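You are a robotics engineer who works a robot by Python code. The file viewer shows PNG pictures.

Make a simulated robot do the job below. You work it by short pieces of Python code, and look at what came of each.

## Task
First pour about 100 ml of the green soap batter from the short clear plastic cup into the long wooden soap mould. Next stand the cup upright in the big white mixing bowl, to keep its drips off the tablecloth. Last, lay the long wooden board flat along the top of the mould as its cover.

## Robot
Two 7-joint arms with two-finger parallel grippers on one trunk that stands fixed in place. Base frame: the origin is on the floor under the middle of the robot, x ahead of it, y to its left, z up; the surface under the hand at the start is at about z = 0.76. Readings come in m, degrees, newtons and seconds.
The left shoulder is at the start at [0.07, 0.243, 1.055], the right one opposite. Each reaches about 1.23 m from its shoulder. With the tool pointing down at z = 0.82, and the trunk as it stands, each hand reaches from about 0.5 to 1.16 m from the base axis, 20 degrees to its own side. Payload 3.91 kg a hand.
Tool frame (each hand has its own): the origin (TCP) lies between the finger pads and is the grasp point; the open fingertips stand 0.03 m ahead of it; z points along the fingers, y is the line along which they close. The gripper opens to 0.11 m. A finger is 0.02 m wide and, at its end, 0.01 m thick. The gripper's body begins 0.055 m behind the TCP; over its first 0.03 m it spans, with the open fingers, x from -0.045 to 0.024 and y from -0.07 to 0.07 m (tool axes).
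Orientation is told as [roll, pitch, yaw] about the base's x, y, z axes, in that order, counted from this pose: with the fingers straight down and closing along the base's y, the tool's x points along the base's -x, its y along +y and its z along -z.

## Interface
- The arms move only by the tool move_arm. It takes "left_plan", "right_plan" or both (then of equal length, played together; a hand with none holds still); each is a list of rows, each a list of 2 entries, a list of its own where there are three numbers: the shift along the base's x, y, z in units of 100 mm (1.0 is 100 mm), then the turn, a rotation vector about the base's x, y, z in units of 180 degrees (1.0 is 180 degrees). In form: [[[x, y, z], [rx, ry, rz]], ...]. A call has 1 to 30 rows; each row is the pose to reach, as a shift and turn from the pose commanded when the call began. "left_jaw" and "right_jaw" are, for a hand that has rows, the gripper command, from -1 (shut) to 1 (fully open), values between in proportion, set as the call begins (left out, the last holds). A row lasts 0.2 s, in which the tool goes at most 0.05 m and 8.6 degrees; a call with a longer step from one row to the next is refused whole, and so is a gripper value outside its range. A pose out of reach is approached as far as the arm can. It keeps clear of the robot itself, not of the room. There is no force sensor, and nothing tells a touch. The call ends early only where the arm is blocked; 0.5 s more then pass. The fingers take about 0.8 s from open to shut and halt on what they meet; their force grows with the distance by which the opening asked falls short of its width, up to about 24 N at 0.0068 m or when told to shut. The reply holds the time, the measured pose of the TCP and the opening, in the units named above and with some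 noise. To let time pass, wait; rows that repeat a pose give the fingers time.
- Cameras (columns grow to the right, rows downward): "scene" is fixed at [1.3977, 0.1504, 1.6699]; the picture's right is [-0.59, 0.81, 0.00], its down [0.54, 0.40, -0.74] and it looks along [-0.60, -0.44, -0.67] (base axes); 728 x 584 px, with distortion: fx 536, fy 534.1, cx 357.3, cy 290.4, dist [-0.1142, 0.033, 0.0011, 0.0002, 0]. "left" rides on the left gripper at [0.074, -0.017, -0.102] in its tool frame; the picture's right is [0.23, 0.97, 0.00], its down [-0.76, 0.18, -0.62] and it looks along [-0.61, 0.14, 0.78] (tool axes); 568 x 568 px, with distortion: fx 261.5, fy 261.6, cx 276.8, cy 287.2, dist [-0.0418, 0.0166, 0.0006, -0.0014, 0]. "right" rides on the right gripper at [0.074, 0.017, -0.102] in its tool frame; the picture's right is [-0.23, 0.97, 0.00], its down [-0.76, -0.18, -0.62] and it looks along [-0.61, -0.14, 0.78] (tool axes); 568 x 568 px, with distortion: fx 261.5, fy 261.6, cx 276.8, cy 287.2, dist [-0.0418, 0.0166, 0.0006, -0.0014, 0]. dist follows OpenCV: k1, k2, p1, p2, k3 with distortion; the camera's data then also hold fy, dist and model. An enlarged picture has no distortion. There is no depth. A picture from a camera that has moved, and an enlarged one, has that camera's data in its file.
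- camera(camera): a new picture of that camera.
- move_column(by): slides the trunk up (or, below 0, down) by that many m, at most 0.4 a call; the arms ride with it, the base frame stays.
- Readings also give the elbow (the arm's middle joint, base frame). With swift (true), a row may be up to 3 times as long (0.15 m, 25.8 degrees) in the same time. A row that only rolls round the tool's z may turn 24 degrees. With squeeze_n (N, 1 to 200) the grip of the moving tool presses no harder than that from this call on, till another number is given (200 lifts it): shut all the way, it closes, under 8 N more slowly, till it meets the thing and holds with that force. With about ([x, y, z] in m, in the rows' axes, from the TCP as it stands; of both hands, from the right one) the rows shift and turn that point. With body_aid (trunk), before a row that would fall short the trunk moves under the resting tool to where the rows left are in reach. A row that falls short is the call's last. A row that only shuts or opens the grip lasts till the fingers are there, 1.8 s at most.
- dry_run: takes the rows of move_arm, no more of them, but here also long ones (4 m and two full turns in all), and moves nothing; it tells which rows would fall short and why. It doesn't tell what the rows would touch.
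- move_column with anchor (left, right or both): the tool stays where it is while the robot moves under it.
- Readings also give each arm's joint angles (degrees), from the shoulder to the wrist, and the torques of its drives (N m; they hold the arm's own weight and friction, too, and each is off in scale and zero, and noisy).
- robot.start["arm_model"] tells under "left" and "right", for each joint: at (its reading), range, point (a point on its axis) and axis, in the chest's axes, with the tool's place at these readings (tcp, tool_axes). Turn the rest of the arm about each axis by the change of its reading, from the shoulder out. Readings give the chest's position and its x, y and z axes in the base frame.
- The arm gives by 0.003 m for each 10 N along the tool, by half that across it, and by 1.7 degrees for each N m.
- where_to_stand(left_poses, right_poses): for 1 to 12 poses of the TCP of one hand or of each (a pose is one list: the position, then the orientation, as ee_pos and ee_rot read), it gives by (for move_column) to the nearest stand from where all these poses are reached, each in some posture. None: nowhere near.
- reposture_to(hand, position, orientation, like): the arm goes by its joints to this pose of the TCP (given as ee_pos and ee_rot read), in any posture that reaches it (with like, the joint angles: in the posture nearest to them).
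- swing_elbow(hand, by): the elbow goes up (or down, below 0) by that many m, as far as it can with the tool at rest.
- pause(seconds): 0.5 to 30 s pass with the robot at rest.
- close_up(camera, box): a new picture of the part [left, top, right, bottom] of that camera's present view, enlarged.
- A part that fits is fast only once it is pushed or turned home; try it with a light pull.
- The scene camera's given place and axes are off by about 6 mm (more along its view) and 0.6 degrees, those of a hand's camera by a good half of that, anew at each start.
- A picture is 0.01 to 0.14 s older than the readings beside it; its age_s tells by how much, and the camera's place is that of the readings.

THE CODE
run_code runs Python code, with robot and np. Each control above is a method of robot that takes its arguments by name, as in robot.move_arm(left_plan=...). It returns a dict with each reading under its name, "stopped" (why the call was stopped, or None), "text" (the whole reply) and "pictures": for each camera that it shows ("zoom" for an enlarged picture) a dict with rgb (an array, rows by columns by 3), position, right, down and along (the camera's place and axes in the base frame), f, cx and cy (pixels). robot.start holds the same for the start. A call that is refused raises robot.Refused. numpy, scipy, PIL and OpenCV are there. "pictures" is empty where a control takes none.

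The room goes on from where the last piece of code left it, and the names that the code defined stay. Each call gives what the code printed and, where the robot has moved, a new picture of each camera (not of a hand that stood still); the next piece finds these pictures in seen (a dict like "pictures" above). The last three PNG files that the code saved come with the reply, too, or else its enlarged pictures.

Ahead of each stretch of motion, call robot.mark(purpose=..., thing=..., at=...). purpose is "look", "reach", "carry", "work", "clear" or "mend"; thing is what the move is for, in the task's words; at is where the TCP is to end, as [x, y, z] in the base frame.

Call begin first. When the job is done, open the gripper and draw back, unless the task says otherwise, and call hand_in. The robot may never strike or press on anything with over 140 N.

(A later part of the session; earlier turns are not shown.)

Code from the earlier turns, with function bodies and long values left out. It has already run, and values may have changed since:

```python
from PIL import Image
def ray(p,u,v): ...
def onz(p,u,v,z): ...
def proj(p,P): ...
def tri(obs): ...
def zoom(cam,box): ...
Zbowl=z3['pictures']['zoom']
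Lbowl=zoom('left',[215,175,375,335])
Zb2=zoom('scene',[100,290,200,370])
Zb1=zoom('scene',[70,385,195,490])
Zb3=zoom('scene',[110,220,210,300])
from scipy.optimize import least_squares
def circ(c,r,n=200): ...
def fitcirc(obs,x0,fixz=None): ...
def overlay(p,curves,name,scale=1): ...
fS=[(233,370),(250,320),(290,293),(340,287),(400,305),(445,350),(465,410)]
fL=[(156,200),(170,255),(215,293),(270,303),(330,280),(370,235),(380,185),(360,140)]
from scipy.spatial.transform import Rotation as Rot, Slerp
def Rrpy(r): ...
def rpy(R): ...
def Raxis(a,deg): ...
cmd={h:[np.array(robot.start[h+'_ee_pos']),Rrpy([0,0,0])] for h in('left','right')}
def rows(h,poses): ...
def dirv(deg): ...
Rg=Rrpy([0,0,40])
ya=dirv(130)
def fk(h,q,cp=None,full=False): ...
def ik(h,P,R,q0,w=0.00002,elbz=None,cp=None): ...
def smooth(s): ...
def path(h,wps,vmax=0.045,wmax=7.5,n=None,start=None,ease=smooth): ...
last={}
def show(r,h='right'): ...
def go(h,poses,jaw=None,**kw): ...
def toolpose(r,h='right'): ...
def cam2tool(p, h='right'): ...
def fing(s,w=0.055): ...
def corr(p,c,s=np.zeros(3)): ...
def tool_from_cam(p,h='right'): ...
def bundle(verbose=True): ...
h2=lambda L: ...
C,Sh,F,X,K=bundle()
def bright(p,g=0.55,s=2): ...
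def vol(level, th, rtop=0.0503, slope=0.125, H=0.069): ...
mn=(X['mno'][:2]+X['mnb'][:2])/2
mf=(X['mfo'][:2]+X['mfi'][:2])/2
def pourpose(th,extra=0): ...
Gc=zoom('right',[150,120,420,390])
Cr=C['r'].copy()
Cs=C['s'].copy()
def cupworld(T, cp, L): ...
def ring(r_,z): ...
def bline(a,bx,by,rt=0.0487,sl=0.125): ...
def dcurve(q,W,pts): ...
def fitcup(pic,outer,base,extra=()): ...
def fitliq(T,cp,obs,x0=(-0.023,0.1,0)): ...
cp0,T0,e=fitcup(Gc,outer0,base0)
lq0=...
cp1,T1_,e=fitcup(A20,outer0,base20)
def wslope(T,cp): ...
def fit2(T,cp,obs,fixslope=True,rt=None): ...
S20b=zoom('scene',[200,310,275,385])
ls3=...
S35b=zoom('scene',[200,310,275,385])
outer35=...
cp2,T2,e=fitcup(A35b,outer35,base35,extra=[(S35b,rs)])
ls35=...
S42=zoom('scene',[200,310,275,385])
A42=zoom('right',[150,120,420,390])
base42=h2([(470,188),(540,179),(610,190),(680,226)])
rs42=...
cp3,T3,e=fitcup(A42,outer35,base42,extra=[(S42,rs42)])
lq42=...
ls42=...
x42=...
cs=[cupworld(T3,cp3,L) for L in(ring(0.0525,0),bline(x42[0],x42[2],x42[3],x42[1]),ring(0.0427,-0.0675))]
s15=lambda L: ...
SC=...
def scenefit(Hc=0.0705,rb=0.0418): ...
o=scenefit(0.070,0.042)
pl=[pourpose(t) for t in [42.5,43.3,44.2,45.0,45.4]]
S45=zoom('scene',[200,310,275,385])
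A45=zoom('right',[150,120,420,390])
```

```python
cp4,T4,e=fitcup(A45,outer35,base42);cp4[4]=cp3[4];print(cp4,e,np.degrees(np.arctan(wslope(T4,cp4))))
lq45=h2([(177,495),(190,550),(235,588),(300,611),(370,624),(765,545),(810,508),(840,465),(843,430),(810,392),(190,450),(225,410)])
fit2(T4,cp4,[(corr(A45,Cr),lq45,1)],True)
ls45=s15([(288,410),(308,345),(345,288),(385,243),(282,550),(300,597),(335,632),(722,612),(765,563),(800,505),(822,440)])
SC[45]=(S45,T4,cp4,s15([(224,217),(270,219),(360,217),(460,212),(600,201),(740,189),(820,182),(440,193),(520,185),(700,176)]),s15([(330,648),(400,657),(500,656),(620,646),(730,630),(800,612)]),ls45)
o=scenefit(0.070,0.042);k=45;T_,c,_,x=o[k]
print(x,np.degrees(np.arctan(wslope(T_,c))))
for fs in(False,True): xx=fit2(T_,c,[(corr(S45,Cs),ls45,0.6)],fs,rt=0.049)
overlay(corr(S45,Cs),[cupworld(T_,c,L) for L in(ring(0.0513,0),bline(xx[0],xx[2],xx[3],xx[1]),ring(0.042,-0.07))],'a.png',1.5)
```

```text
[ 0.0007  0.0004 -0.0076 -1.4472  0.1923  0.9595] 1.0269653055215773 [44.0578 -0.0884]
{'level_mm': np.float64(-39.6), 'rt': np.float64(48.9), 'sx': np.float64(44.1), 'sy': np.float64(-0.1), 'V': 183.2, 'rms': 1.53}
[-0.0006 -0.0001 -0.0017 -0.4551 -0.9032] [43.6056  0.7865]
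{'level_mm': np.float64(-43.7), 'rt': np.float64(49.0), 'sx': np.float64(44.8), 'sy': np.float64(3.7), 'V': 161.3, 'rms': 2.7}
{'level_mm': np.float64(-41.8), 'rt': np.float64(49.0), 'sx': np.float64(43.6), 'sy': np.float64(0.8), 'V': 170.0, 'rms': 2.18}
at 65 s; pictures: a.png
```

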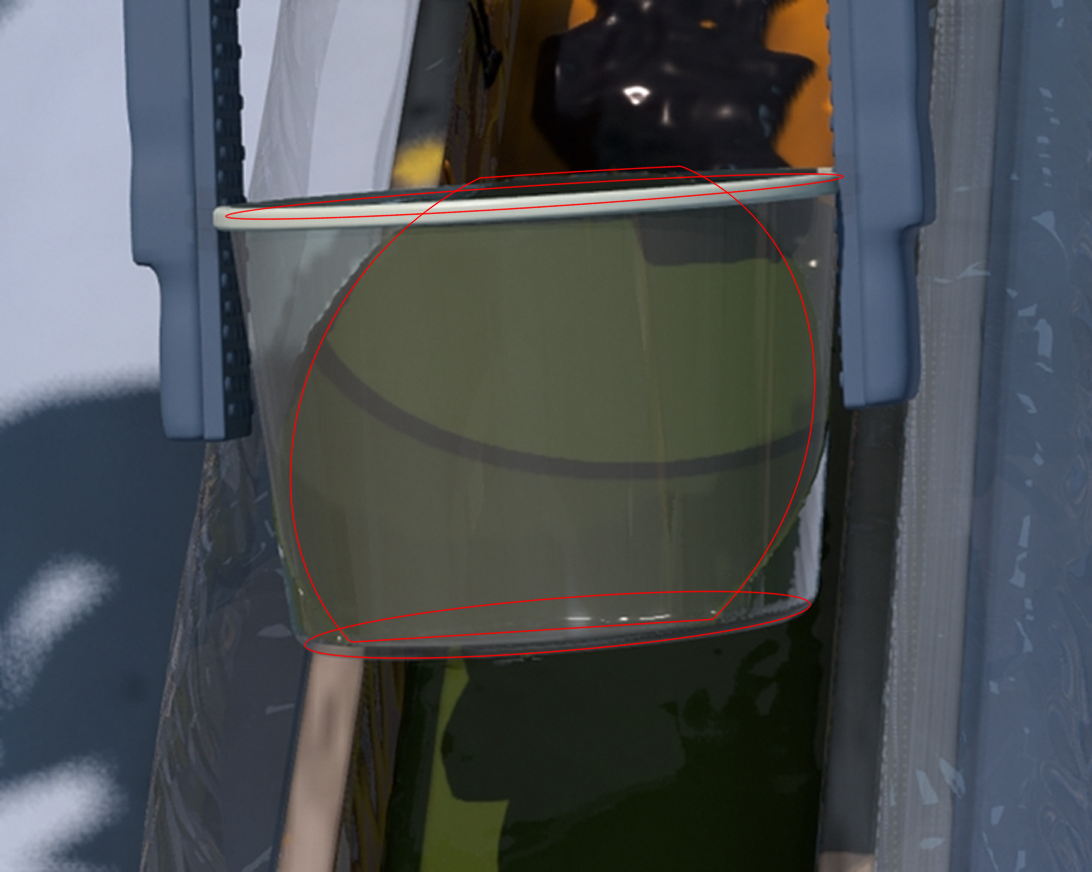

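```python
N=15;ths=45.4*(1-smooth(np.linspace(0,1,N+1)[1:]))
pl=[pourpose(t,extra=0.003*(1-t/45.4)) for t in ths]
robot.mark(purpose='work',thing='green soap batter',at=list(map(float,pl[-1][0])))
r=go('right',pl)
Au=zoom('right',[150,120,420,390]);Image.fromarray(bright(Au,0.7)).save('a.png')
Su=zoom('scene',[195,310,285,420]);Image.fromarray(bright(Su,0.7,1.5)).save('b.png')
```

```text
t 70.1 stopped None pos [0.9867, -0.4314, 0.9315] rot [0.4, -0.1, 40.1] w 0.0983 q [93.1, 41.8, -86.7, 62.7, 89.7, -95.3, -19.2] elbow [0.4975, -0.5794, 1.0803] chest [0.0107, -0.0014, 1.054]
   cmd [ 0.9853 -0.4331  0.9315] [ 0.  0. 40.] tau [52.89, -2.12, 19.99, 1.36, -0.06, 0.09, -0.1]
at 71 s; pictures: scene, right, a.png, b.png
```

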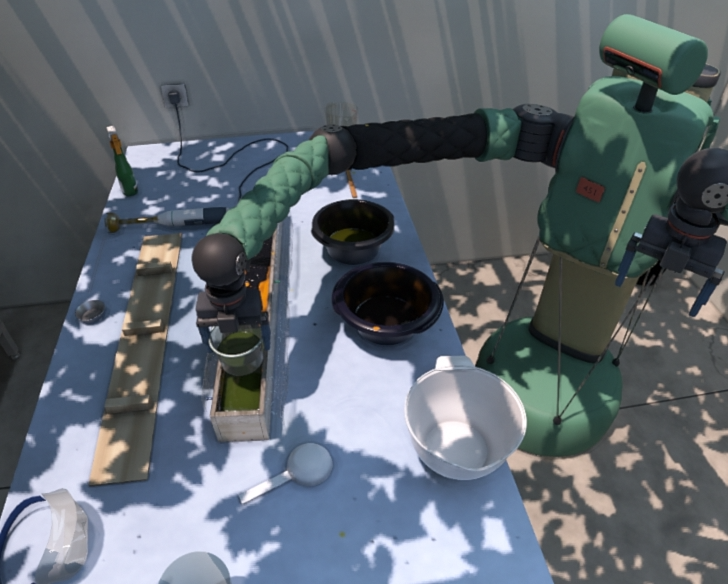

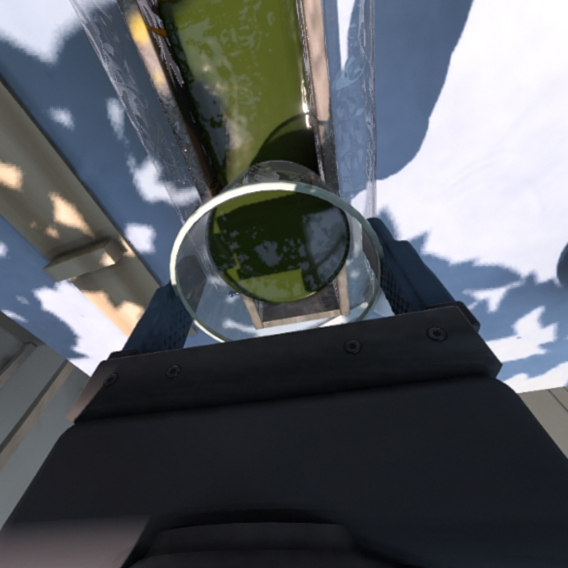

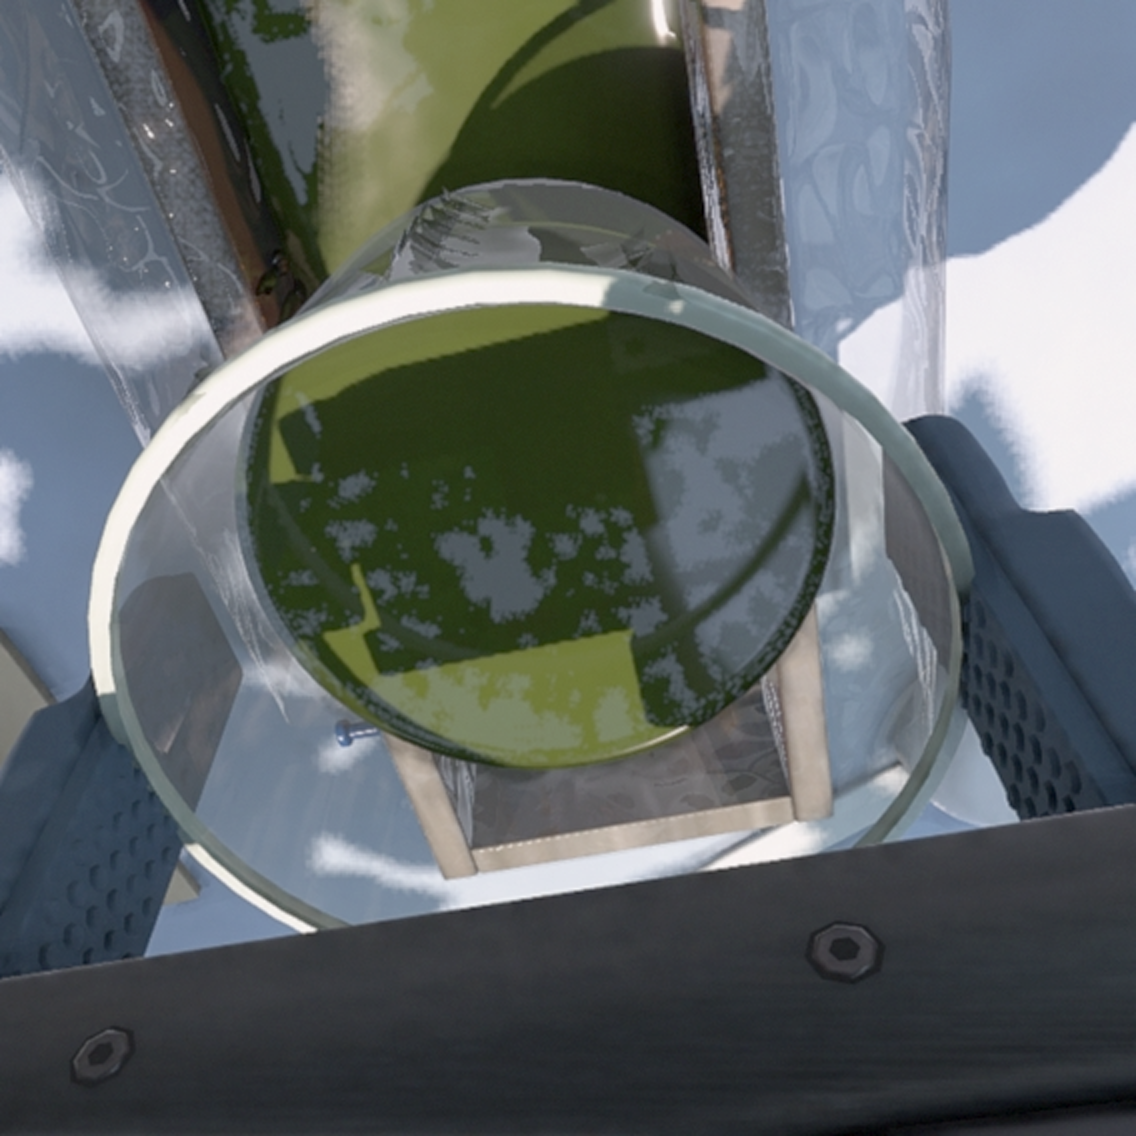

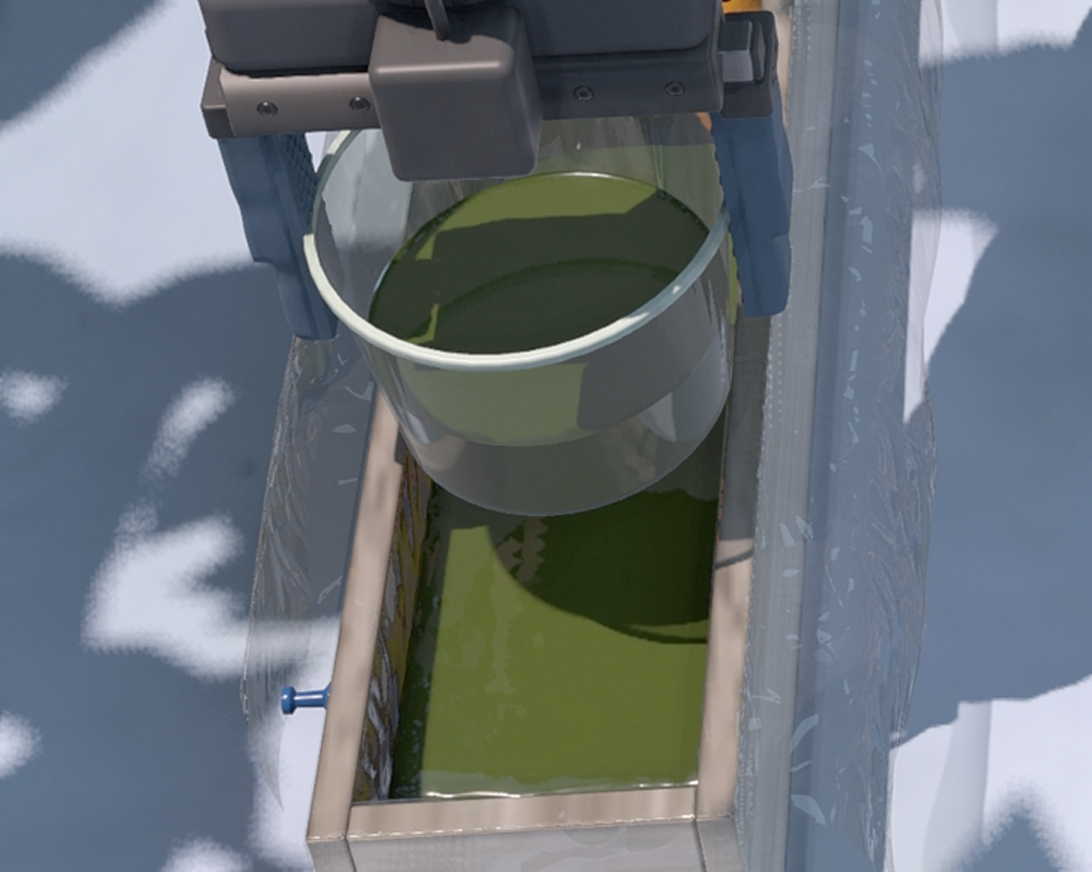

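```python
outeru=h2([(89,650),(100,545),(140,460),(220,375),(330,305),(430,274),(540,264),(660,277),(780,325),(880,396),(940,475),(971,570),(960,735),(900,840),(130,760),(190,855),(290,925)])
baseu=h2([(400,217),(460,190),(540,178),(620,192),(690,230)])
cp5,T5,e=fitcup(Au,outeru,baseu);print(cp5,e)
lqu=h2([(247,490),(256,580),(295,655),(360,720),(440,757),(530,769),(620,757),(700,725),(770,665),(818,585),(835,500),(822,420),(262,405)])
xu=fit2(T5,cp5,[(corr(Au,Cr),lqu,1)],True)
xs=fit2(T0,cp0,[(corr(Gc,Cr),lq0,1)],True)
for rt in(0.0487,0.0503): print(rt,'poured',vol(xs[0]-0.0012,0,rt)-vol(xu[0]-0.0012,0,rt))
# bowl wall clearance from outline
print(K['bw'],K['bf'])
q=corr(Zbowl,Cs)
bc=np.array([0.849,-0.0165])
overlay(q,[circ([*bc,z],rr_) for z,rr_ in[(0.80,0.082),(0.82,0.09),(0.85,0.098)]]+[circ(K['bf'],K['bf'][3])],'a.png',1.5)
```

```text
[ 0.0004  0.0004 -0.0074 -1.7631  0.08    0.9632] 1.1313949796280043
{'level_mm': np.float64(-39.5), 'rt': np.float64(49.0), 'sx': np.float64(-1.6), 'sy': np.float64(0.3), 'V': 165.6, 'rms': 1.52}
{'level_mm': np.float64(-23.0), 'rt': np.float64(48.9), 'sx': np.float64(-0.5), 'sy': np.float64(-0.2), 'V': 274.7, 'rms': 1.2}
0.0487 poured 103.04512779816756
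0.0503 poured 110.5627194303303
[ 0.8505 -0.0161  0.8903  0.1065] [ 0.8467 -0.0173  0.7685  0.0616]
at 71 s; pictures: a.png
```

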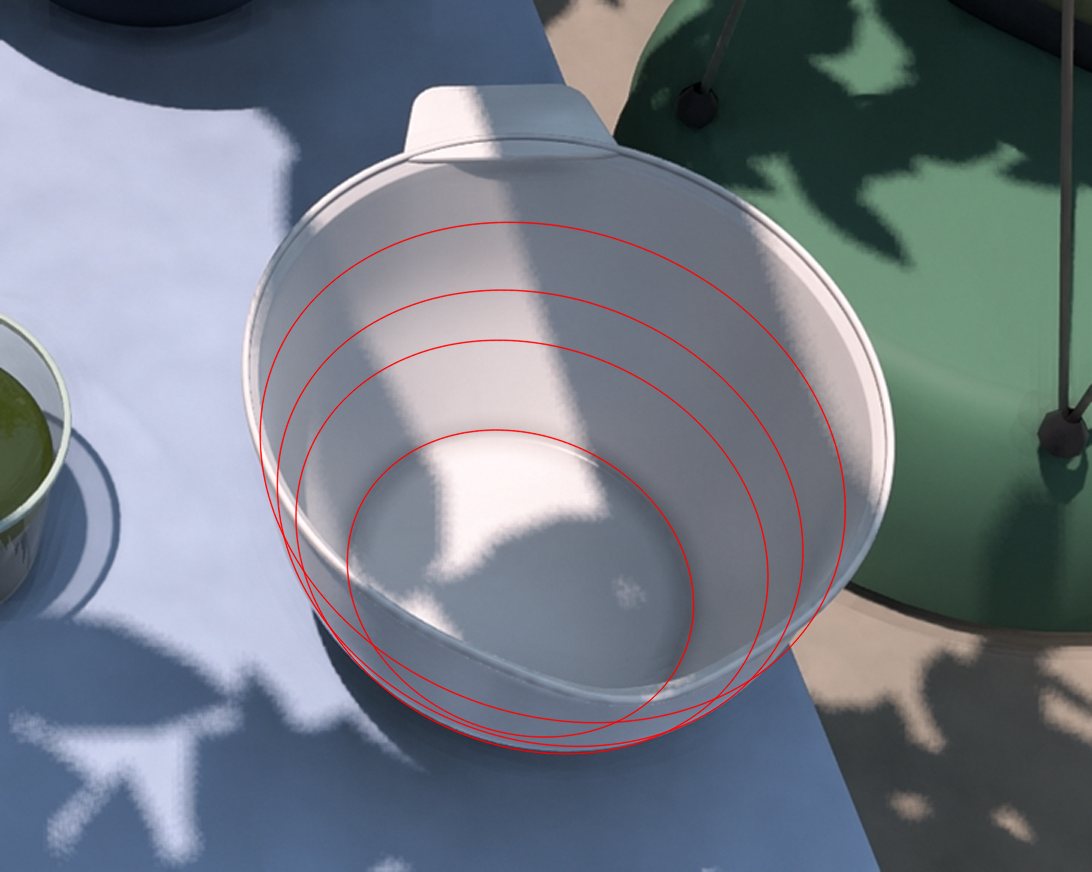

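```python
qs=corr(Zbowl,C['s']);ql=corr(Lbowl,C['l'],Sh[2])
for a,b in[((419,396),(337,191)),((291,383),(218,232)),((404,342),(315,150))]:
    print(tri([(qs,*a),(ql,*b)]))
Rup=Raxis(ya,-1.3)@Rg
bc=np.array([0.848,-0.0168])
c0=cmd['right'][0]
w=[(np.array([*(c0[:2]+0.3*(bc-c0[:2])),0.968]),Rup),(np.array([*(c0[:2]+0.62*(bc-c0[:2])),0.985]),Rup),(np.array([*(c0[:2]+0.94*(bc-c0[:2])),0.978]),Rup),(np.array([*bc,0.935]),Rup),(np.array([*bc,0.87]),Rup)]
pl=path('right',w,vmax=0.034,wmax=3)
print(len(pl))
for p,R in pl: print(p, round(np.hypot(*(p[:2]-bc)),3), round(p[2]-0.064,3))
q=np.array(last['r']['right_joint angles'])
for p,R in pl[::4]+pl[-1:]:
    q,e,el=ik('right',p,R,q);print(np.round(q),round(e,4),el)
```

```text
(array([0.8291, 0.0176, 0.7675]), [7.185811612598651e-05, 7.185811612598334e-05])
(array([ 0.8659, -0.0407,  0.7719]), [5.0175460590240135e-05, 5.017546059030312e-05])
(array([ 0.8074, -0.0027,  0.7728]), [0.0006130934249175338, 0.0006130934249174432])
26
[ 0.9847 -0.431   0.9323] 0.436 0.868
[ 0.9827 -0.425   0.9345] 0.43 0.871
[ 0.9795 -0.4153  0.938 ] 0.42 0.874
[ 0.9752 -0.4023  0.9426] 0.406 0.879
[ 0.9699 -0.3863  0.948 ] 0.389 0.884
[ 0.9637 -0.3676  0.9538] 0.369 0.89
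[ 0.9567 -0.3464  0.9596] 0.347 0.896
[ 0.949  -0.3231  0.9651] 0.322 0.901
[ 0.9407 -0.2979  0.9699] 0.296 0.906
[ 0.9319 -0.2712  0.9747] 0.268 0.911
[ 0.9227 -0.2432  0.9792] 0.238 0.915
[ 0.9132 -0.2145  0.9829] 0.208 0.919
[ 0.9036 -0.1854  0.9848] 0.178 0.921
[ 0.8938 -0.1555  0.9849] 0.146 0.921
[ 0.8833 -0.1237  0.9842] 0.113 0.92
[ 0.8731 -0.093   0.9829] 0.08 0.919
[ 0.8642 -0.066   0.981 ] 0.052 0.917
[ 0.8573 -0.045   0.9785] 0.03 0.915
[ 0.8518 -0.0285  0.9665] 0.012 0.902
[ 0.8483 -0.0176  0.9421] 0.001 0.878
[ 0.848  -0.0168  0.9225] 0.0 0.858
[ 0.848  -0.0168  0.9053] 0.0 0.841
[ 0.848  -0.0168  0.8908] 0.0 0.827
[ 0.848  -0.0168  0.8796] 0.0 0.816
[ 0.848  -0.0168  0.8725] 0.0 0.808
[ 0.848  -0.0168  0.87  ] 0.0 0.806
[ 93.  41. -87.  60.  89. -95. -20.] 0.0 [ 0.5045 -0.5659  1.077 ]
[ 93.  41. -86.  66.  90. -96. -15.] 0.0 [ 0.5038 -0.5665  1.0824]
[ 94.  39. -86.  74.  91. -97.  -5.] 0.0 [ 0.5116 -0.5548  1.091 ]
[ 95.  35. -85.  81.  93. -97.   6.] 0.0 [ 0.5333 -0.5202  1.0996]
[ 95.  28. -85.  85.  94. -96.  17.] 0.0 [ 0.5622 -0.4645  1.1015]
[ 92.  25. -87.  87.  91. -93.  21.] 0.0 [ 0.5746 -0.4393  1.0741]
[ 89.  25. -88.  87.  89. -90.  22.] 0.0 [ 0.5745 -0.4408  1.0495]
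[ 89.  25. -88.  87.  89. -90.  22.] 0.0 [ 0.5744 -0.4408  1.0483]
at 71 s; pictures: none, as the robot has not moved
```

```python
w[-1]=(np.array([*bc,0.845]),Rup)
pl=path('right',w,vmax=0.034,wmax=3)
robot.mark(purpose='carry',thing='short clear plastic cup',at=[float(bc[0]),float(bc[1]),0.83])
r=go('right',pl)
Ab=zoom('right',[150,120,420,390]);Image.fromarray(bright(Ab,0.9)).save('a.png')
Sb_=zoom('scene',[380,330,540,490]);Image.fromarray(bright(Sb_,0.9,1.5)).save('b.png')
```

```text
t 76.8 stopped None pos [0.848, -0.0164, 0.8454] rot [0.2, -1.1, 40.0] w 0.0983 q [87.5, 25.9, -88.1, 88.5, 87.0, -89.4, 22.4] elbow [0.5718, -0.4448, 1.041] chest [0.0109, 0.0015, 1.0599]
   cmd [ 0.848  -0.0168  0.845 ] [-0.  -1.3 40. ] tau [53.08, -0.87, 21.02, 1.13, -0.1, -0.13, -0.16]
at 77 s; pictures: scene, right, a.png, b.png
```

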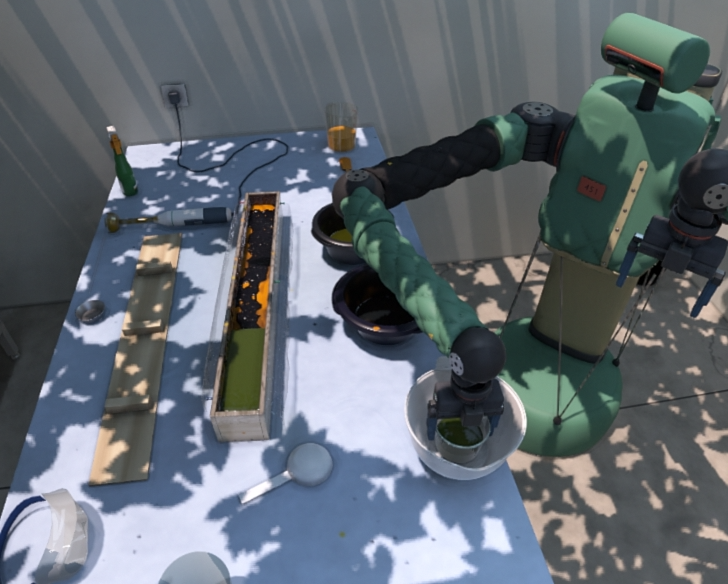

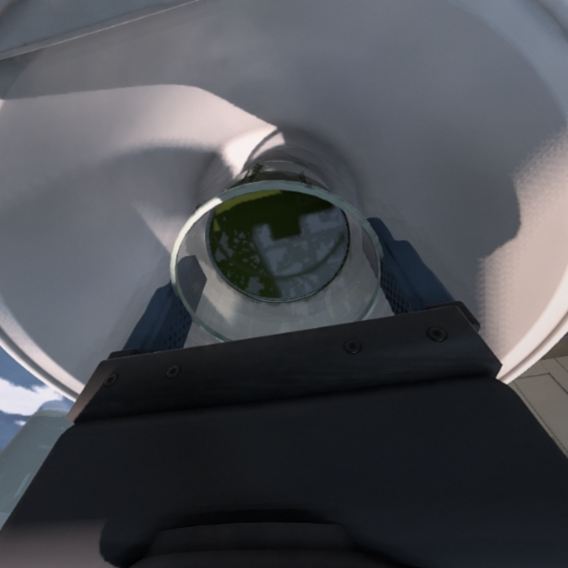

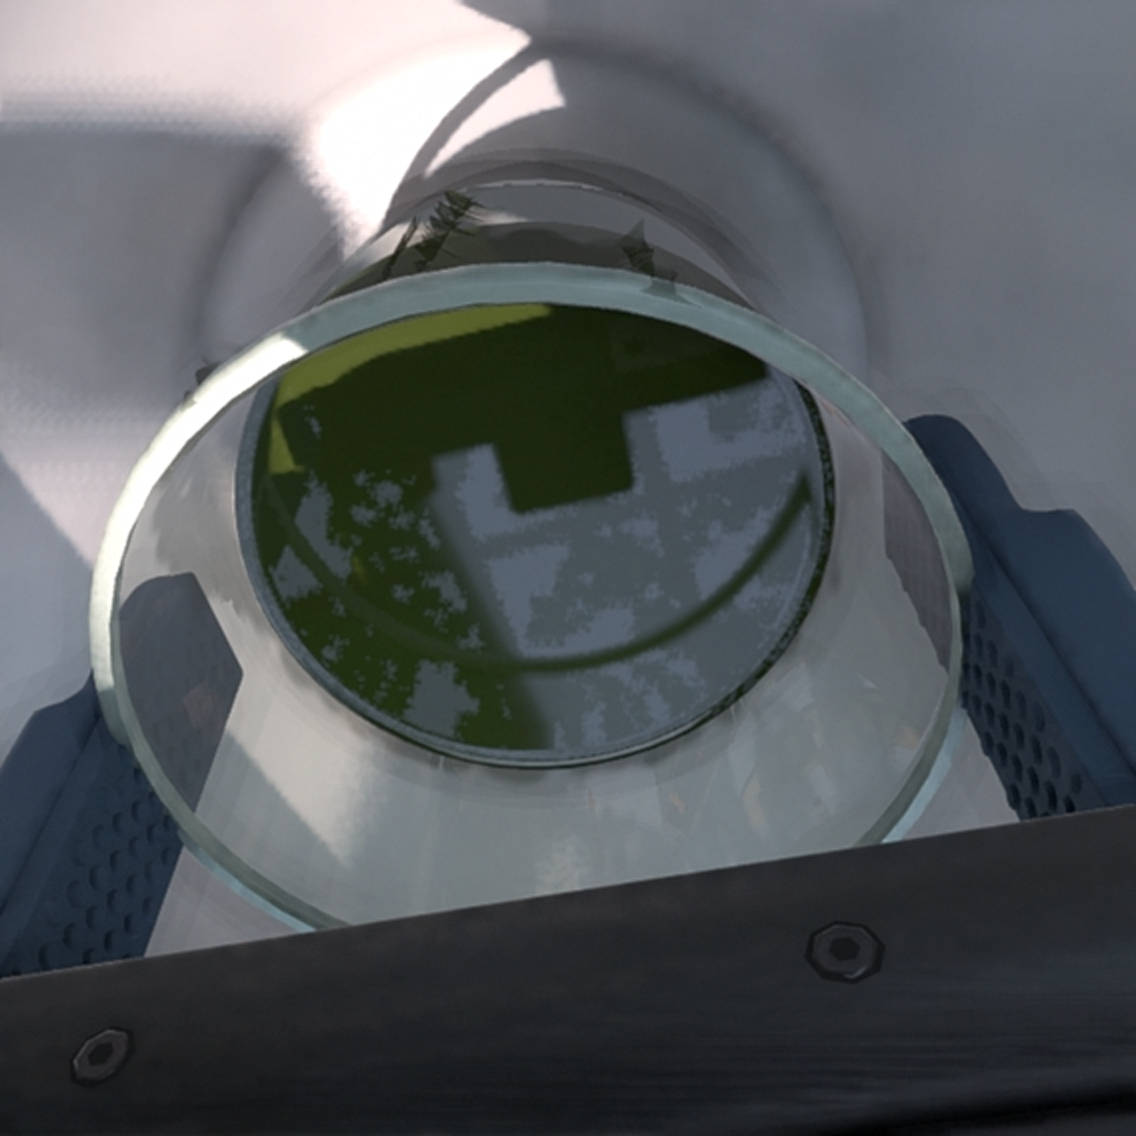

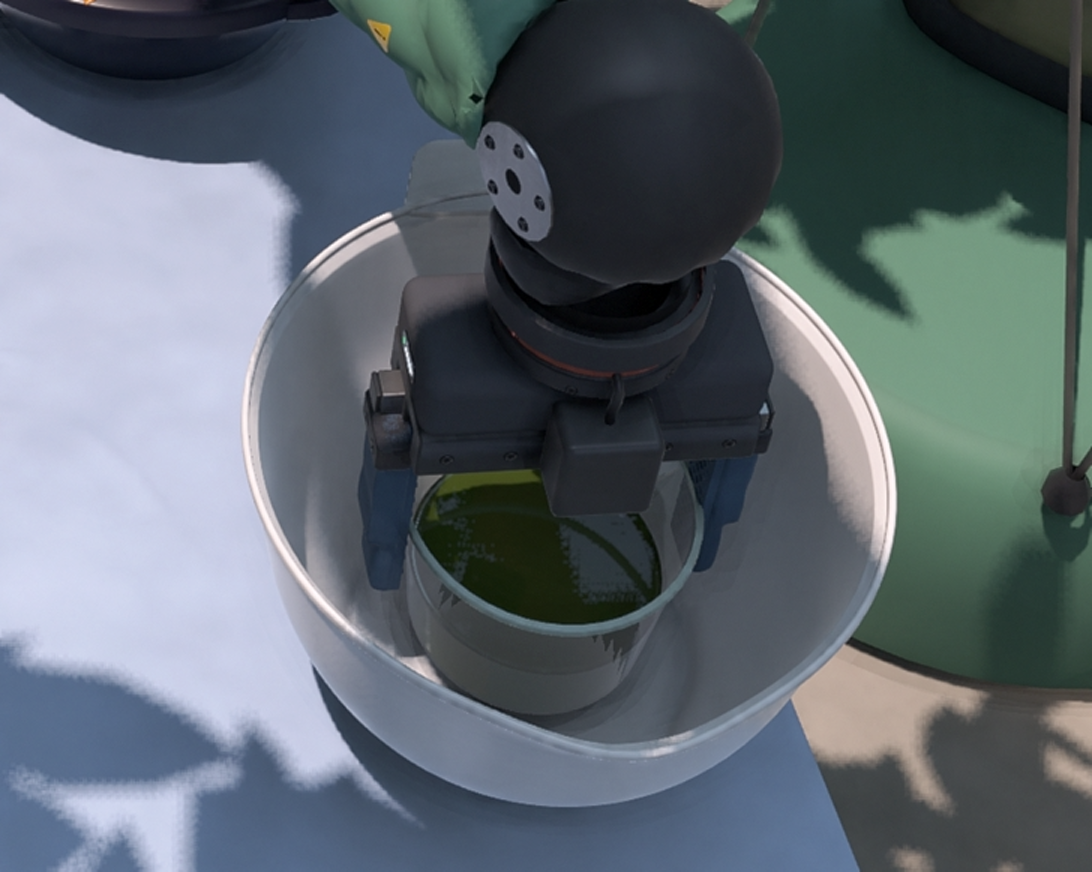

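```python
fA=h2([(200,330),(225,225),(280,155),(560,42),(650,60),(760,125),(840,220),(870,330)])
print(fitcirc([(qs,fS),(ql,fL),(corr(Ab,Cr),fA)],[0.85,0,0.77,0.06]))
pl=[(np.array([*bc,z]),Rup) for z in (0.842,0.838,0.834,0.831,0.829)]
r=go('right',pl)
Ab2=zoom('right',[150,120,420,390]);Image.fromarray(bright(Ab2,0.9)).save('a.png')
Sb2=zoom('scene',[420,390,510,480]);Image.fromarray(bright(Sb2,0.9,1.5)).save('b.png')
```

```text
(array([ 0.8478, -0.0166,  0.772 ,  0.0597]), np.float64(0.0016735140768083902))
t 78.0 stopped None pos [0.8479, -0.0169, 0.8324] rot [0.1, -1.1, 40.0] w 0.0983 q [86.7, 26.0, -88.4, 88.6, 86.1, -88.7, 22.4] elbow [0.5716, -0.4494, 1.0311] chest [0.0104, 0.0015, 1.06]
   cmd [ 0.848  -0.0168  0.829 ] [-0.  -1.3 40. ] tau [49.89, 0.13, 19.68, -0.18, -0.27, -0.08, -0.12]
at 78 s; pictures: scene, right, a.png, b.png
```

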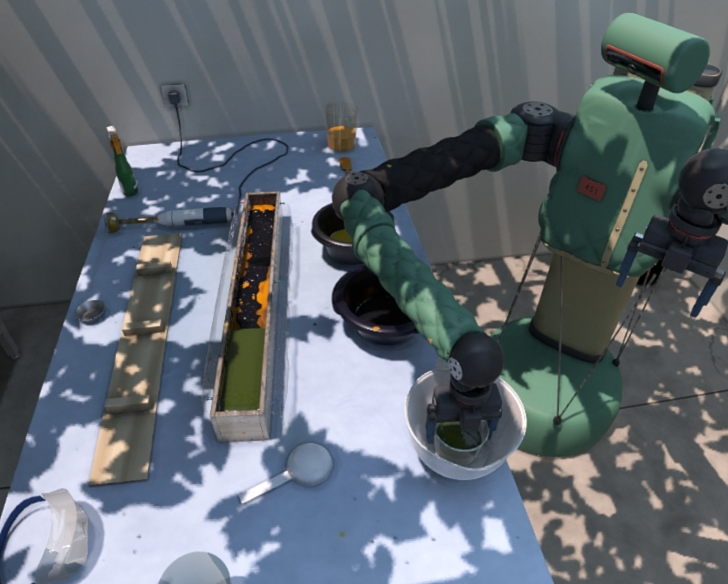

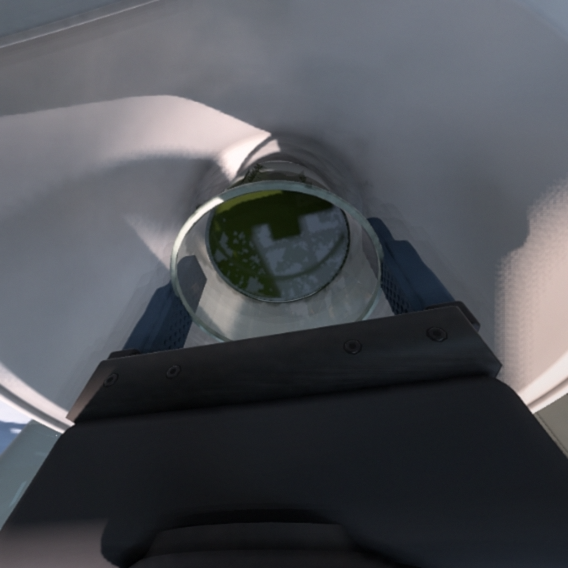

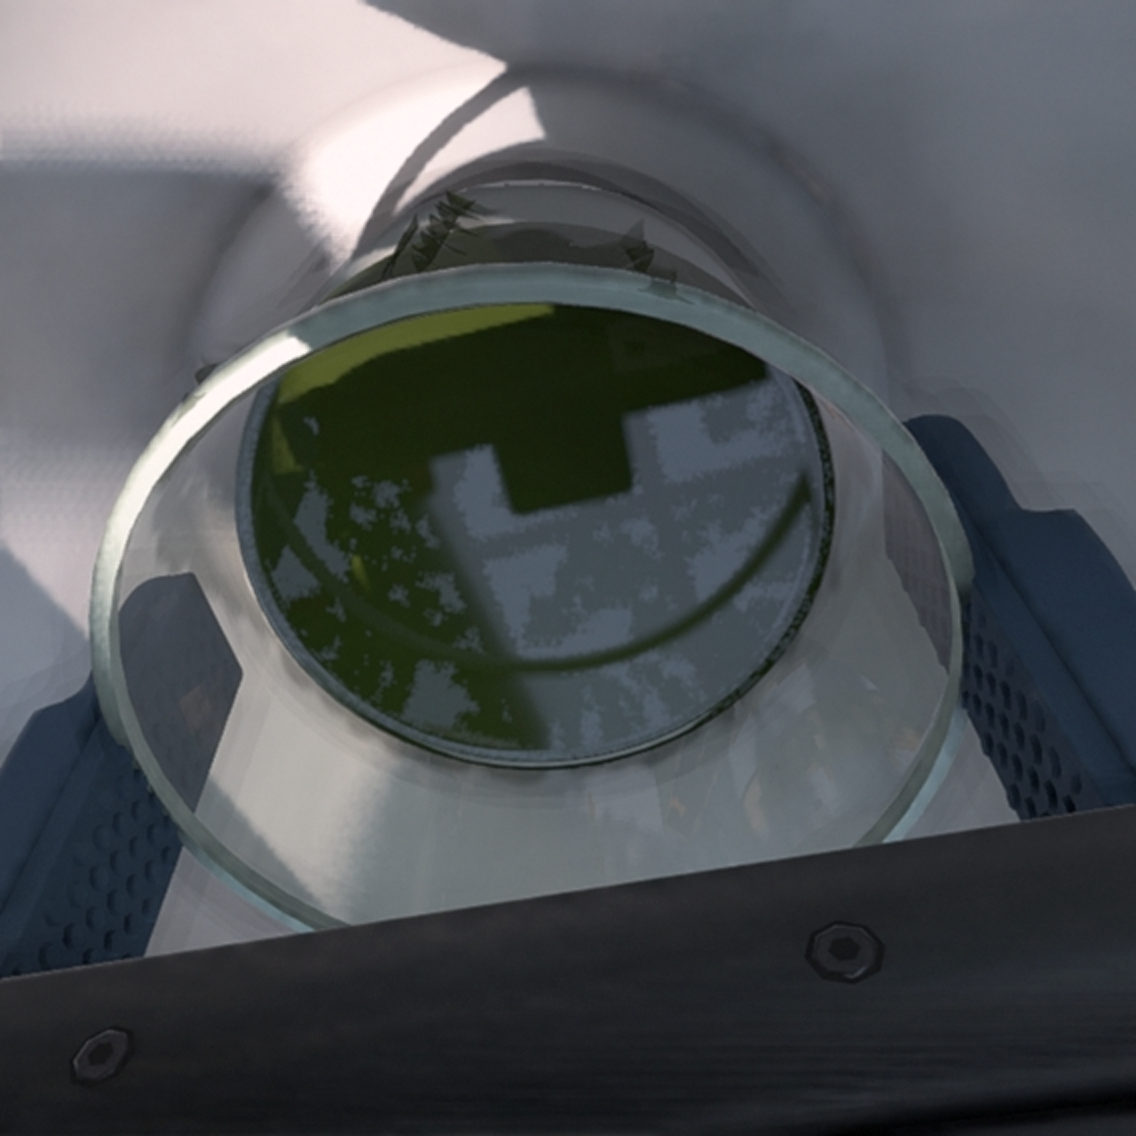

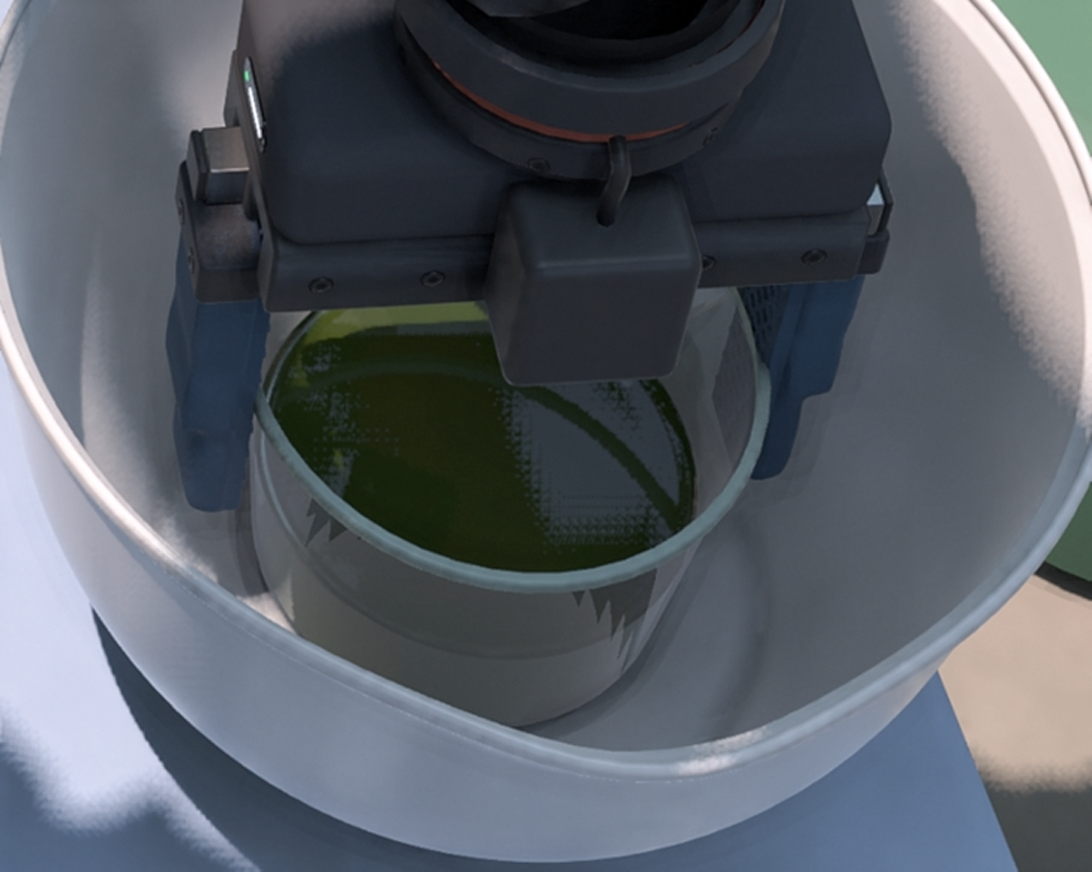

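```python
robot.mark(purpose='clear',thing='short clear plastic cup',at=[float(bc[0]),float(bc[1]),0.95])
r=go('right',[(np.array([*bc,0.829]),Rup)],jaw=1)
zt=0.764
b1,b2,b3=corr(Zb1,Cs),corr(Zb2,Cs),corr(Zb3,Cs)
BN=[onz(b1,121,550,zt),onz(b1,448,507,zt)];BF=[onz(b3,252,126,zt),onz(b3,526,103,zt)]
bn=np.mean(BN,0);bf_=np.mean(BF,0);print(BN,BF,'centre',(bn+bf_)/2,'len',np.linalg.norm(bn-bf_),'yaw',np.degrees(np.arctan2(*(bn-bf_)[[1,0]])))
print('cleat base',onz(b2,186,333,zt),onz(b2,460,302,zt))
for z in(0.784,0.787):
    cc=np.array([onz(b2,*q,z) for q in [(165,288),(442,258),(449,213),(177,240)]]);print(z,cc,cc.mean(0))
def boardR(yaw,lean=21): return Raxis(dirv(yaw),-lean)@Rrpy([0,0,yaw-90])
RB=boardR(45);print(RB)
tip=np.array([1.005,-0.756,0.771]);gB=tip-0.03*RB[:,2];hB=gB-0.10*RB[:,2]
w=[(np.array([*bc,0.90]),Rup),(np.array([0.853,-0.045,0.955]),Rup),(np.array([0.91,-0.38,0.965]),Slerp([0,1],Rot.from_matrix([Rup,RB]))(0.55).as_matrix()),(hB,RB)]
pl=path('right',w,vmax=0.048,wmax=8);print(len(pl))
for p,R in pl: print(p,np.round(rpy(R)))
```

```text
t 78.6 stopped None pos [0.8484, -0.0165, 0.8292] rot [0.0, -1.1, 40.1] w 0.1099 q [86.5, 26.0, -88.5, 88.5, 85.9, -88.6, 22.4] elbow [0.5707, -0.4457, 1.0301] chest [0.0109, 0.0015, 1.0597]
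   cmd [ 0.848  -0.0168  0.829 ] [-0.  -1.3 40. ] tau [51.26, -0.43, 20.61, 1.77, 0.09, 0.21, -0.23]
[array([ 1.3207, -0.5165,  0.764 ]), array([ 1.2439, -0.4393,  0.764 ])] [array([ 0.7759, -1.0657,  0.764 ]), array([ 0.6987, -0.9888,  0.764 ])] centre [ 1.0098 -0.7526  0.764 ] len 0.7738137956170767 yaw 45.22837289323616
cleat base [ 1.0478 -0.777   0.764 ] [ 0.9846 -0.7156  0.764 ]
0.784 [[ 1.0474 -0.7792  0.784 ]
 [ 0.9845 -0.7174  0.784 ]
 [ 0.9697 -0.7326  0.784 ]
 [ 1.0317 -0.7948  0.784 ]] [ 1.0083 -0.756   0.784 ]
0.787 [[ 1.0486 -0.776   0.787 ]
 [ 0.9859 -0.7145  0.787 ]
 [ 0.9712 -0.7296  0.787 ]
 [ 1.0329 -0.7916  0.787 ]] [ 1.0096 -0.7529  0.787 ]
[[-0.6601  0.7071  0.2534]
 [ 0.6601  0.7071 -0.2534]
 [-0.3584  0.     -0.9336]]
30
[ 0.848  -0.0168  0.8319] [-0. -1. 40.]
[ 0.848  -0.0168  0.8401] [-0. -1. 40.]
[ 0.848  -0.0168  0.8532] [-0. -1. 40.]
[ 0.848  -0.0168  0.8703] [-0. -1. 40.]
[ 0.848  -0.0168  0.8909] [-0. -1. 40.]
[ 0.8485 -0.0194  0.9162] [-0. -1. 40.]
[ 0.851  -0.0336  0.9461] [-0. -1. 40.]
[ 0.8543 -0.0525  0.9559] [-0. -1. 40.]
[ 0.8584 -0.0763  0.958 ] [-0. -2. 38.]
[ 0.8635 -0.1065  0.9599] [-1. -2. 35.]
[ 0.8696 -0.1425  0.9615] [-2. -3. 30.]
[ 0.8765 -0.1834  0.9628] [-2. -5. 24.]
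[ 0.8839 -0.2277  0.9638] [-3. -6. 17.]
[ 0.8917 -0.2737  0.9644] [-4. -8. 10.]
[ 0.8995 -0.3194  0.9648] [ -4. -10.   2.]
[ 0.907 -0.363  0.965] [ -4. -12.  -4.]
[ 0.9141 -0.4034  0.9645] [ -4. -13.  -9.]
[ 0.921  -0.4425  0.9618] [ -4. -14. -14.]
[ 0.9278 -0.4805  0.9571] [ -3. -15. -18.]
[ 0.9343 -0.5169  0.9507] [ -3. -16. -22.]
[ 0.9405 -0.5515  0.9433] [ -3. -17. -26.]
[ 0.9464 -0.5839  0.9353] [ -2. -18. -30.]
[ 0.9519 -0.6138  0.9271] [ -2. -19. -33.]
[ 0.9568 -0.6407  0.9191] [ -1. -19. -36.]
[ 0.9612 -0.6645  0.9117] [ -1. -20. -39.]
[ 0.9649 -0.6846  0.9052] [ -1. -20. -41.]
[ 0.9679 -0.7009  0.8998] [ -0. -21. -43.]
[ 0.9702 -0.713   0.8958] [ -0. -21. -44.]
[ 0.9716 -0.7205  0.8932] [ -0. -21. -45.]
[ 0.9721 -0.7231  0.8924] [  0. -21. -45.]
at 79 s; pictures: scene, right
```

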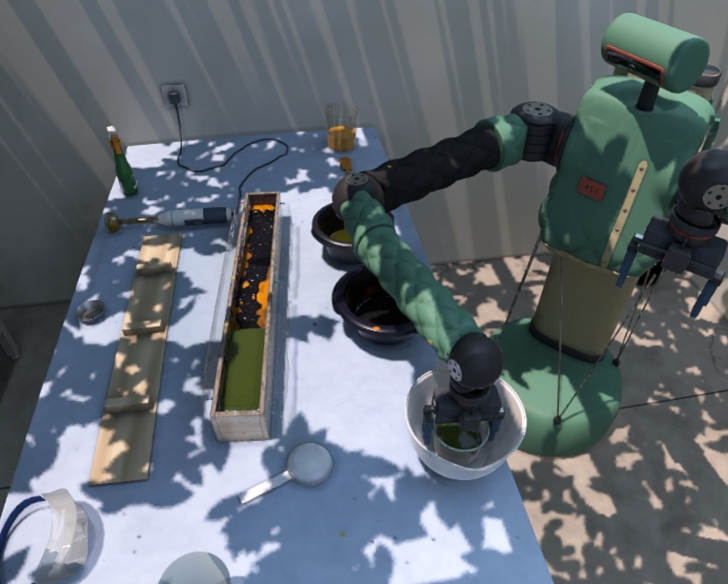

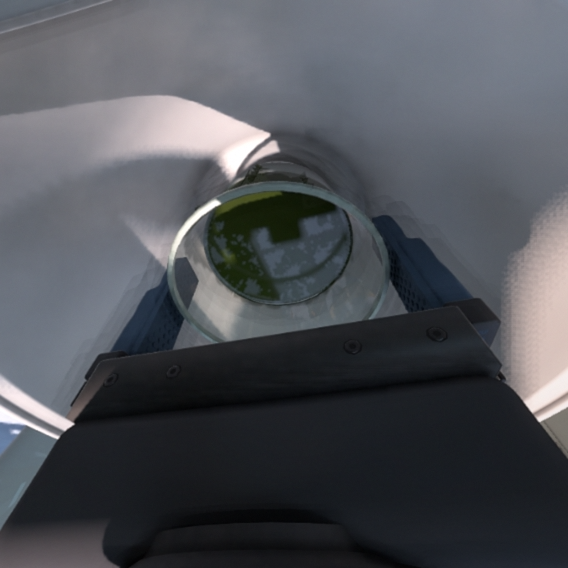

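```python
RB=boardR(45.2);tip=np.array([1.0096,-0.7529,0.7705]);gB=tip-0.03*RB[:,2];hB=gB-0.085*RB[:,2]
mc=(mn+mf)/2;RM=boardR(40.43);gM=np.array([*mc,tip[2]+0.089])-0.03*RM[:,2]
out=np.array([0.849,-0.027,0.945])
pl1=path('right',[(np.array([*bc,0.895]),Rup),(out,Rup)],vmax=0.03)
pl2=path('right',[(np.array([0.905,-0.37,0.965]),Slerp([0,1],Rot.from_matrix([Rup,RB]))(0.55).as_matrix()),(hB,RB)],vmax=0.048,wmax=8,start=[out,Rup])
print(len(pl1),len(pl2))
chk=pl1[-1:]+pl2[1::2]+[(hB,RB),(gB,RB),(gB+[0,0,0.06],RB),(gB+[-0.03,0.02,0.115],RB),(gM+[0,0,0.025],RM),(gM,RM),(gM-0.1*RM[:,2],RM)]
d=robot.dry_run(right_plan=rows('right',chk));print(d['text'])
q=np.array(last['r']['right_joint angles'])
for p,R in chk:
    q,e,el=ik('right',p,R,q);print(p,np.round(q),round(e,4),el)
```

```text
6 23
every row is in reach
[ 0.849 -0.027  0.945] [ 93.  26. -85.  87.  91. -95.  21.] 0.0 [ 0.5721 -0.4453  1.0794]
[ 0.8512 -0.0424  0.9475] [ 93.  27. -85.  87.  91. -95.  22.] 0.0 [ 0.5672 -0.4569  1.0807]
[ 0.8573 -0.0847  0.9534] [ 93.  31. -85.  88.  90. -95.  26.] 0.0 [ 0.5528 -0.4871  1.0834]
[ 0.867  -0.148   0.9595] [ 94.  36. -85.  90.  88. -94.  31.] 0.0 [ 0.5299 -0.5278  1.0857]
[ 0.8797 -0.2263  0.9635] [ 94.  41. -85.  90.  86. -93.  36.] 0.0 [ 0.5007 -0.5702  1.0861]
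[ 0.8948 -0.3136  0.9649] [ 94.  46. -86.  88.  83. -92.  41.] 0.0 [ 0.4697 -0.6075  1.0848]
[ 0.9114 -0.4043  0.964 ] [ 94.  50. -86.  85.  80. -91.  44.] 0.0 [ 0.4427 -0.6353  1.0825]
[ 0.9289 -0.4928  0.9524] [ 93.  53. -86.  79.  77. -88.  47.] 0.0 [ 0.4238 -0.6528  1.0766]
[ 0.946  -0.5738  0.9322] [ 92.  54. -87.  73.  75. -85.  48.] 0.0 [ 0.4153 -0.6603  1.0684]
[ 0.9612 -0.642   0.9097] [ 91.  54. -87.  65.  74. -81.  48.] 0.0 [ 0.4168 -0.6593  1.0598]
[ 0.9729 -0.6925  0.8906] [ 89.  53. -87.  58.  73. -78.  48.] 0.0 [ 0.4243 -0.653   1.0523]
[ 0.9795 -0.7202  0.8794] [ 89.  52. -87.  53.  73. -77.  47.] 0.0 [ 0.4313 -0.6467  1.0478]
[ 0.9804 -0.7239  0.8779] [ 89.  52. -87.  53.  73. -77.  47.] 0.0 [ 0.4324 -0.6457  1.0472]
[ 1.002  -0.7453  0.7985] [ 84.  47. -87.  42.  74. -70.  43.] 0.0 [ 0.4612 -0.6156  1.0127]
[ 1.002  -0.7453  0.8585] [ 87.  48. -87.  43.  74. -74.  42.] 0.0 [ 0.4591 -0.6197  1.0388]
[ 0.972  -0.7253  0.9135] [ 91.  53. -87.  55.  73. -79.  47.] 0.0 [ 0.4246 -0.6526  1.0609]
[ 0.775  -0.5977  0.9125] [ 90.  72. -87. 100.  70. -89.  77.] 0.0 [ 0.2729 -0.7454  1.0577]
[ 0.775  -0.5977  0.8875] [ 89.  72. -88. 100.  69. -87.  78.] 0.0 [ 0.2721 -0.7457  1.0519]
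[ 0.7517 -0.5704  0.9809] [ 95.  72. -84. 104.  73. -96.  79.] 0.0 [ 0.2698 -0.7462  1.0739]
at 79 s; pictures: scene
```

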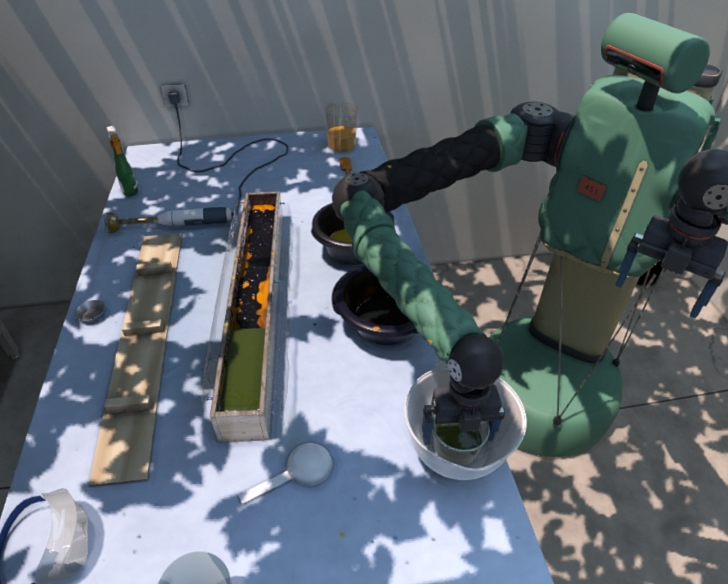

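```python
robot.mark(purpose='clear',thing='short clear plastic cup',at=list(map(float,out)))
r=go('right',pl1)
robot.mark(purpose='reach',thing='long wooden board',at=list(map(float,gB)))
r=go('right',pl2,jaw=0.0,squeeze_n=200)
HB=zoom('right',[170,130,390,350])
def cleatbox(c,yaw,L=0.088,W=0.0215,z0=0.764,z1=0.787):
    a,b=dirv(yaw),dirv(yaw+90);o=[]
    for z in(z0,z1): o.append(np.array([[c[0],c[1],z]+sa*W/2*a+sb*L/2*b for sa,sb in[(1,1),(1,-1),(-1,-1),(-1,1),(1,1)]]))
    return o
overlay(corr(HB,Cr),cleatbox(tip,45.2)+[np.array([BN[0],BF[0]])*1.0,np.array([BN[1],BF[1]])][:0],'a.png',2)
Image.fromarray(bright(zoom('scene',[390,345,540,495]),0.9,1.5)).save('b.png')
```

```text
t 80.2 stopped None pos [0.8507, -0.0277, 0.944] rot [0.1, -1.1, 40.1] w 0.1099 q [94.0, 26.7, -86.2, 88.3, 92.5, -94.3, 21.7] elbow [0.5685, -0.4534, 1.0942] chest [0.0108, 0.0017, 1.0542]
   cmd [ 0.849 -0.027  0.945] [-0.  -1.3 40. ] tau [52.33, -2.87, 20.19, -1.01, -0.15, -0.03, 0.2]
t 86.0 stopped None pos [0.9801, -0.7234, 0.8779] rot [-0.2, -20.9, -44.7] w 0.0552 q [88.5, 53.4, -86.3, 55.5, 72.1, -76.9, 48.5] elbow [0.4221, -0.6569, 1.0531] chest [0.0111, -0.002, 1.0597]
   cmd [ 0.9804 -0.7239  0.8779] [  0.  -21.  -44.8] tau [47.12, 0.06, 14.94, 2.15, -0.15, 0.23, 0.05]
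at 86 s; pictures: scene, right, a.png, b.png
```

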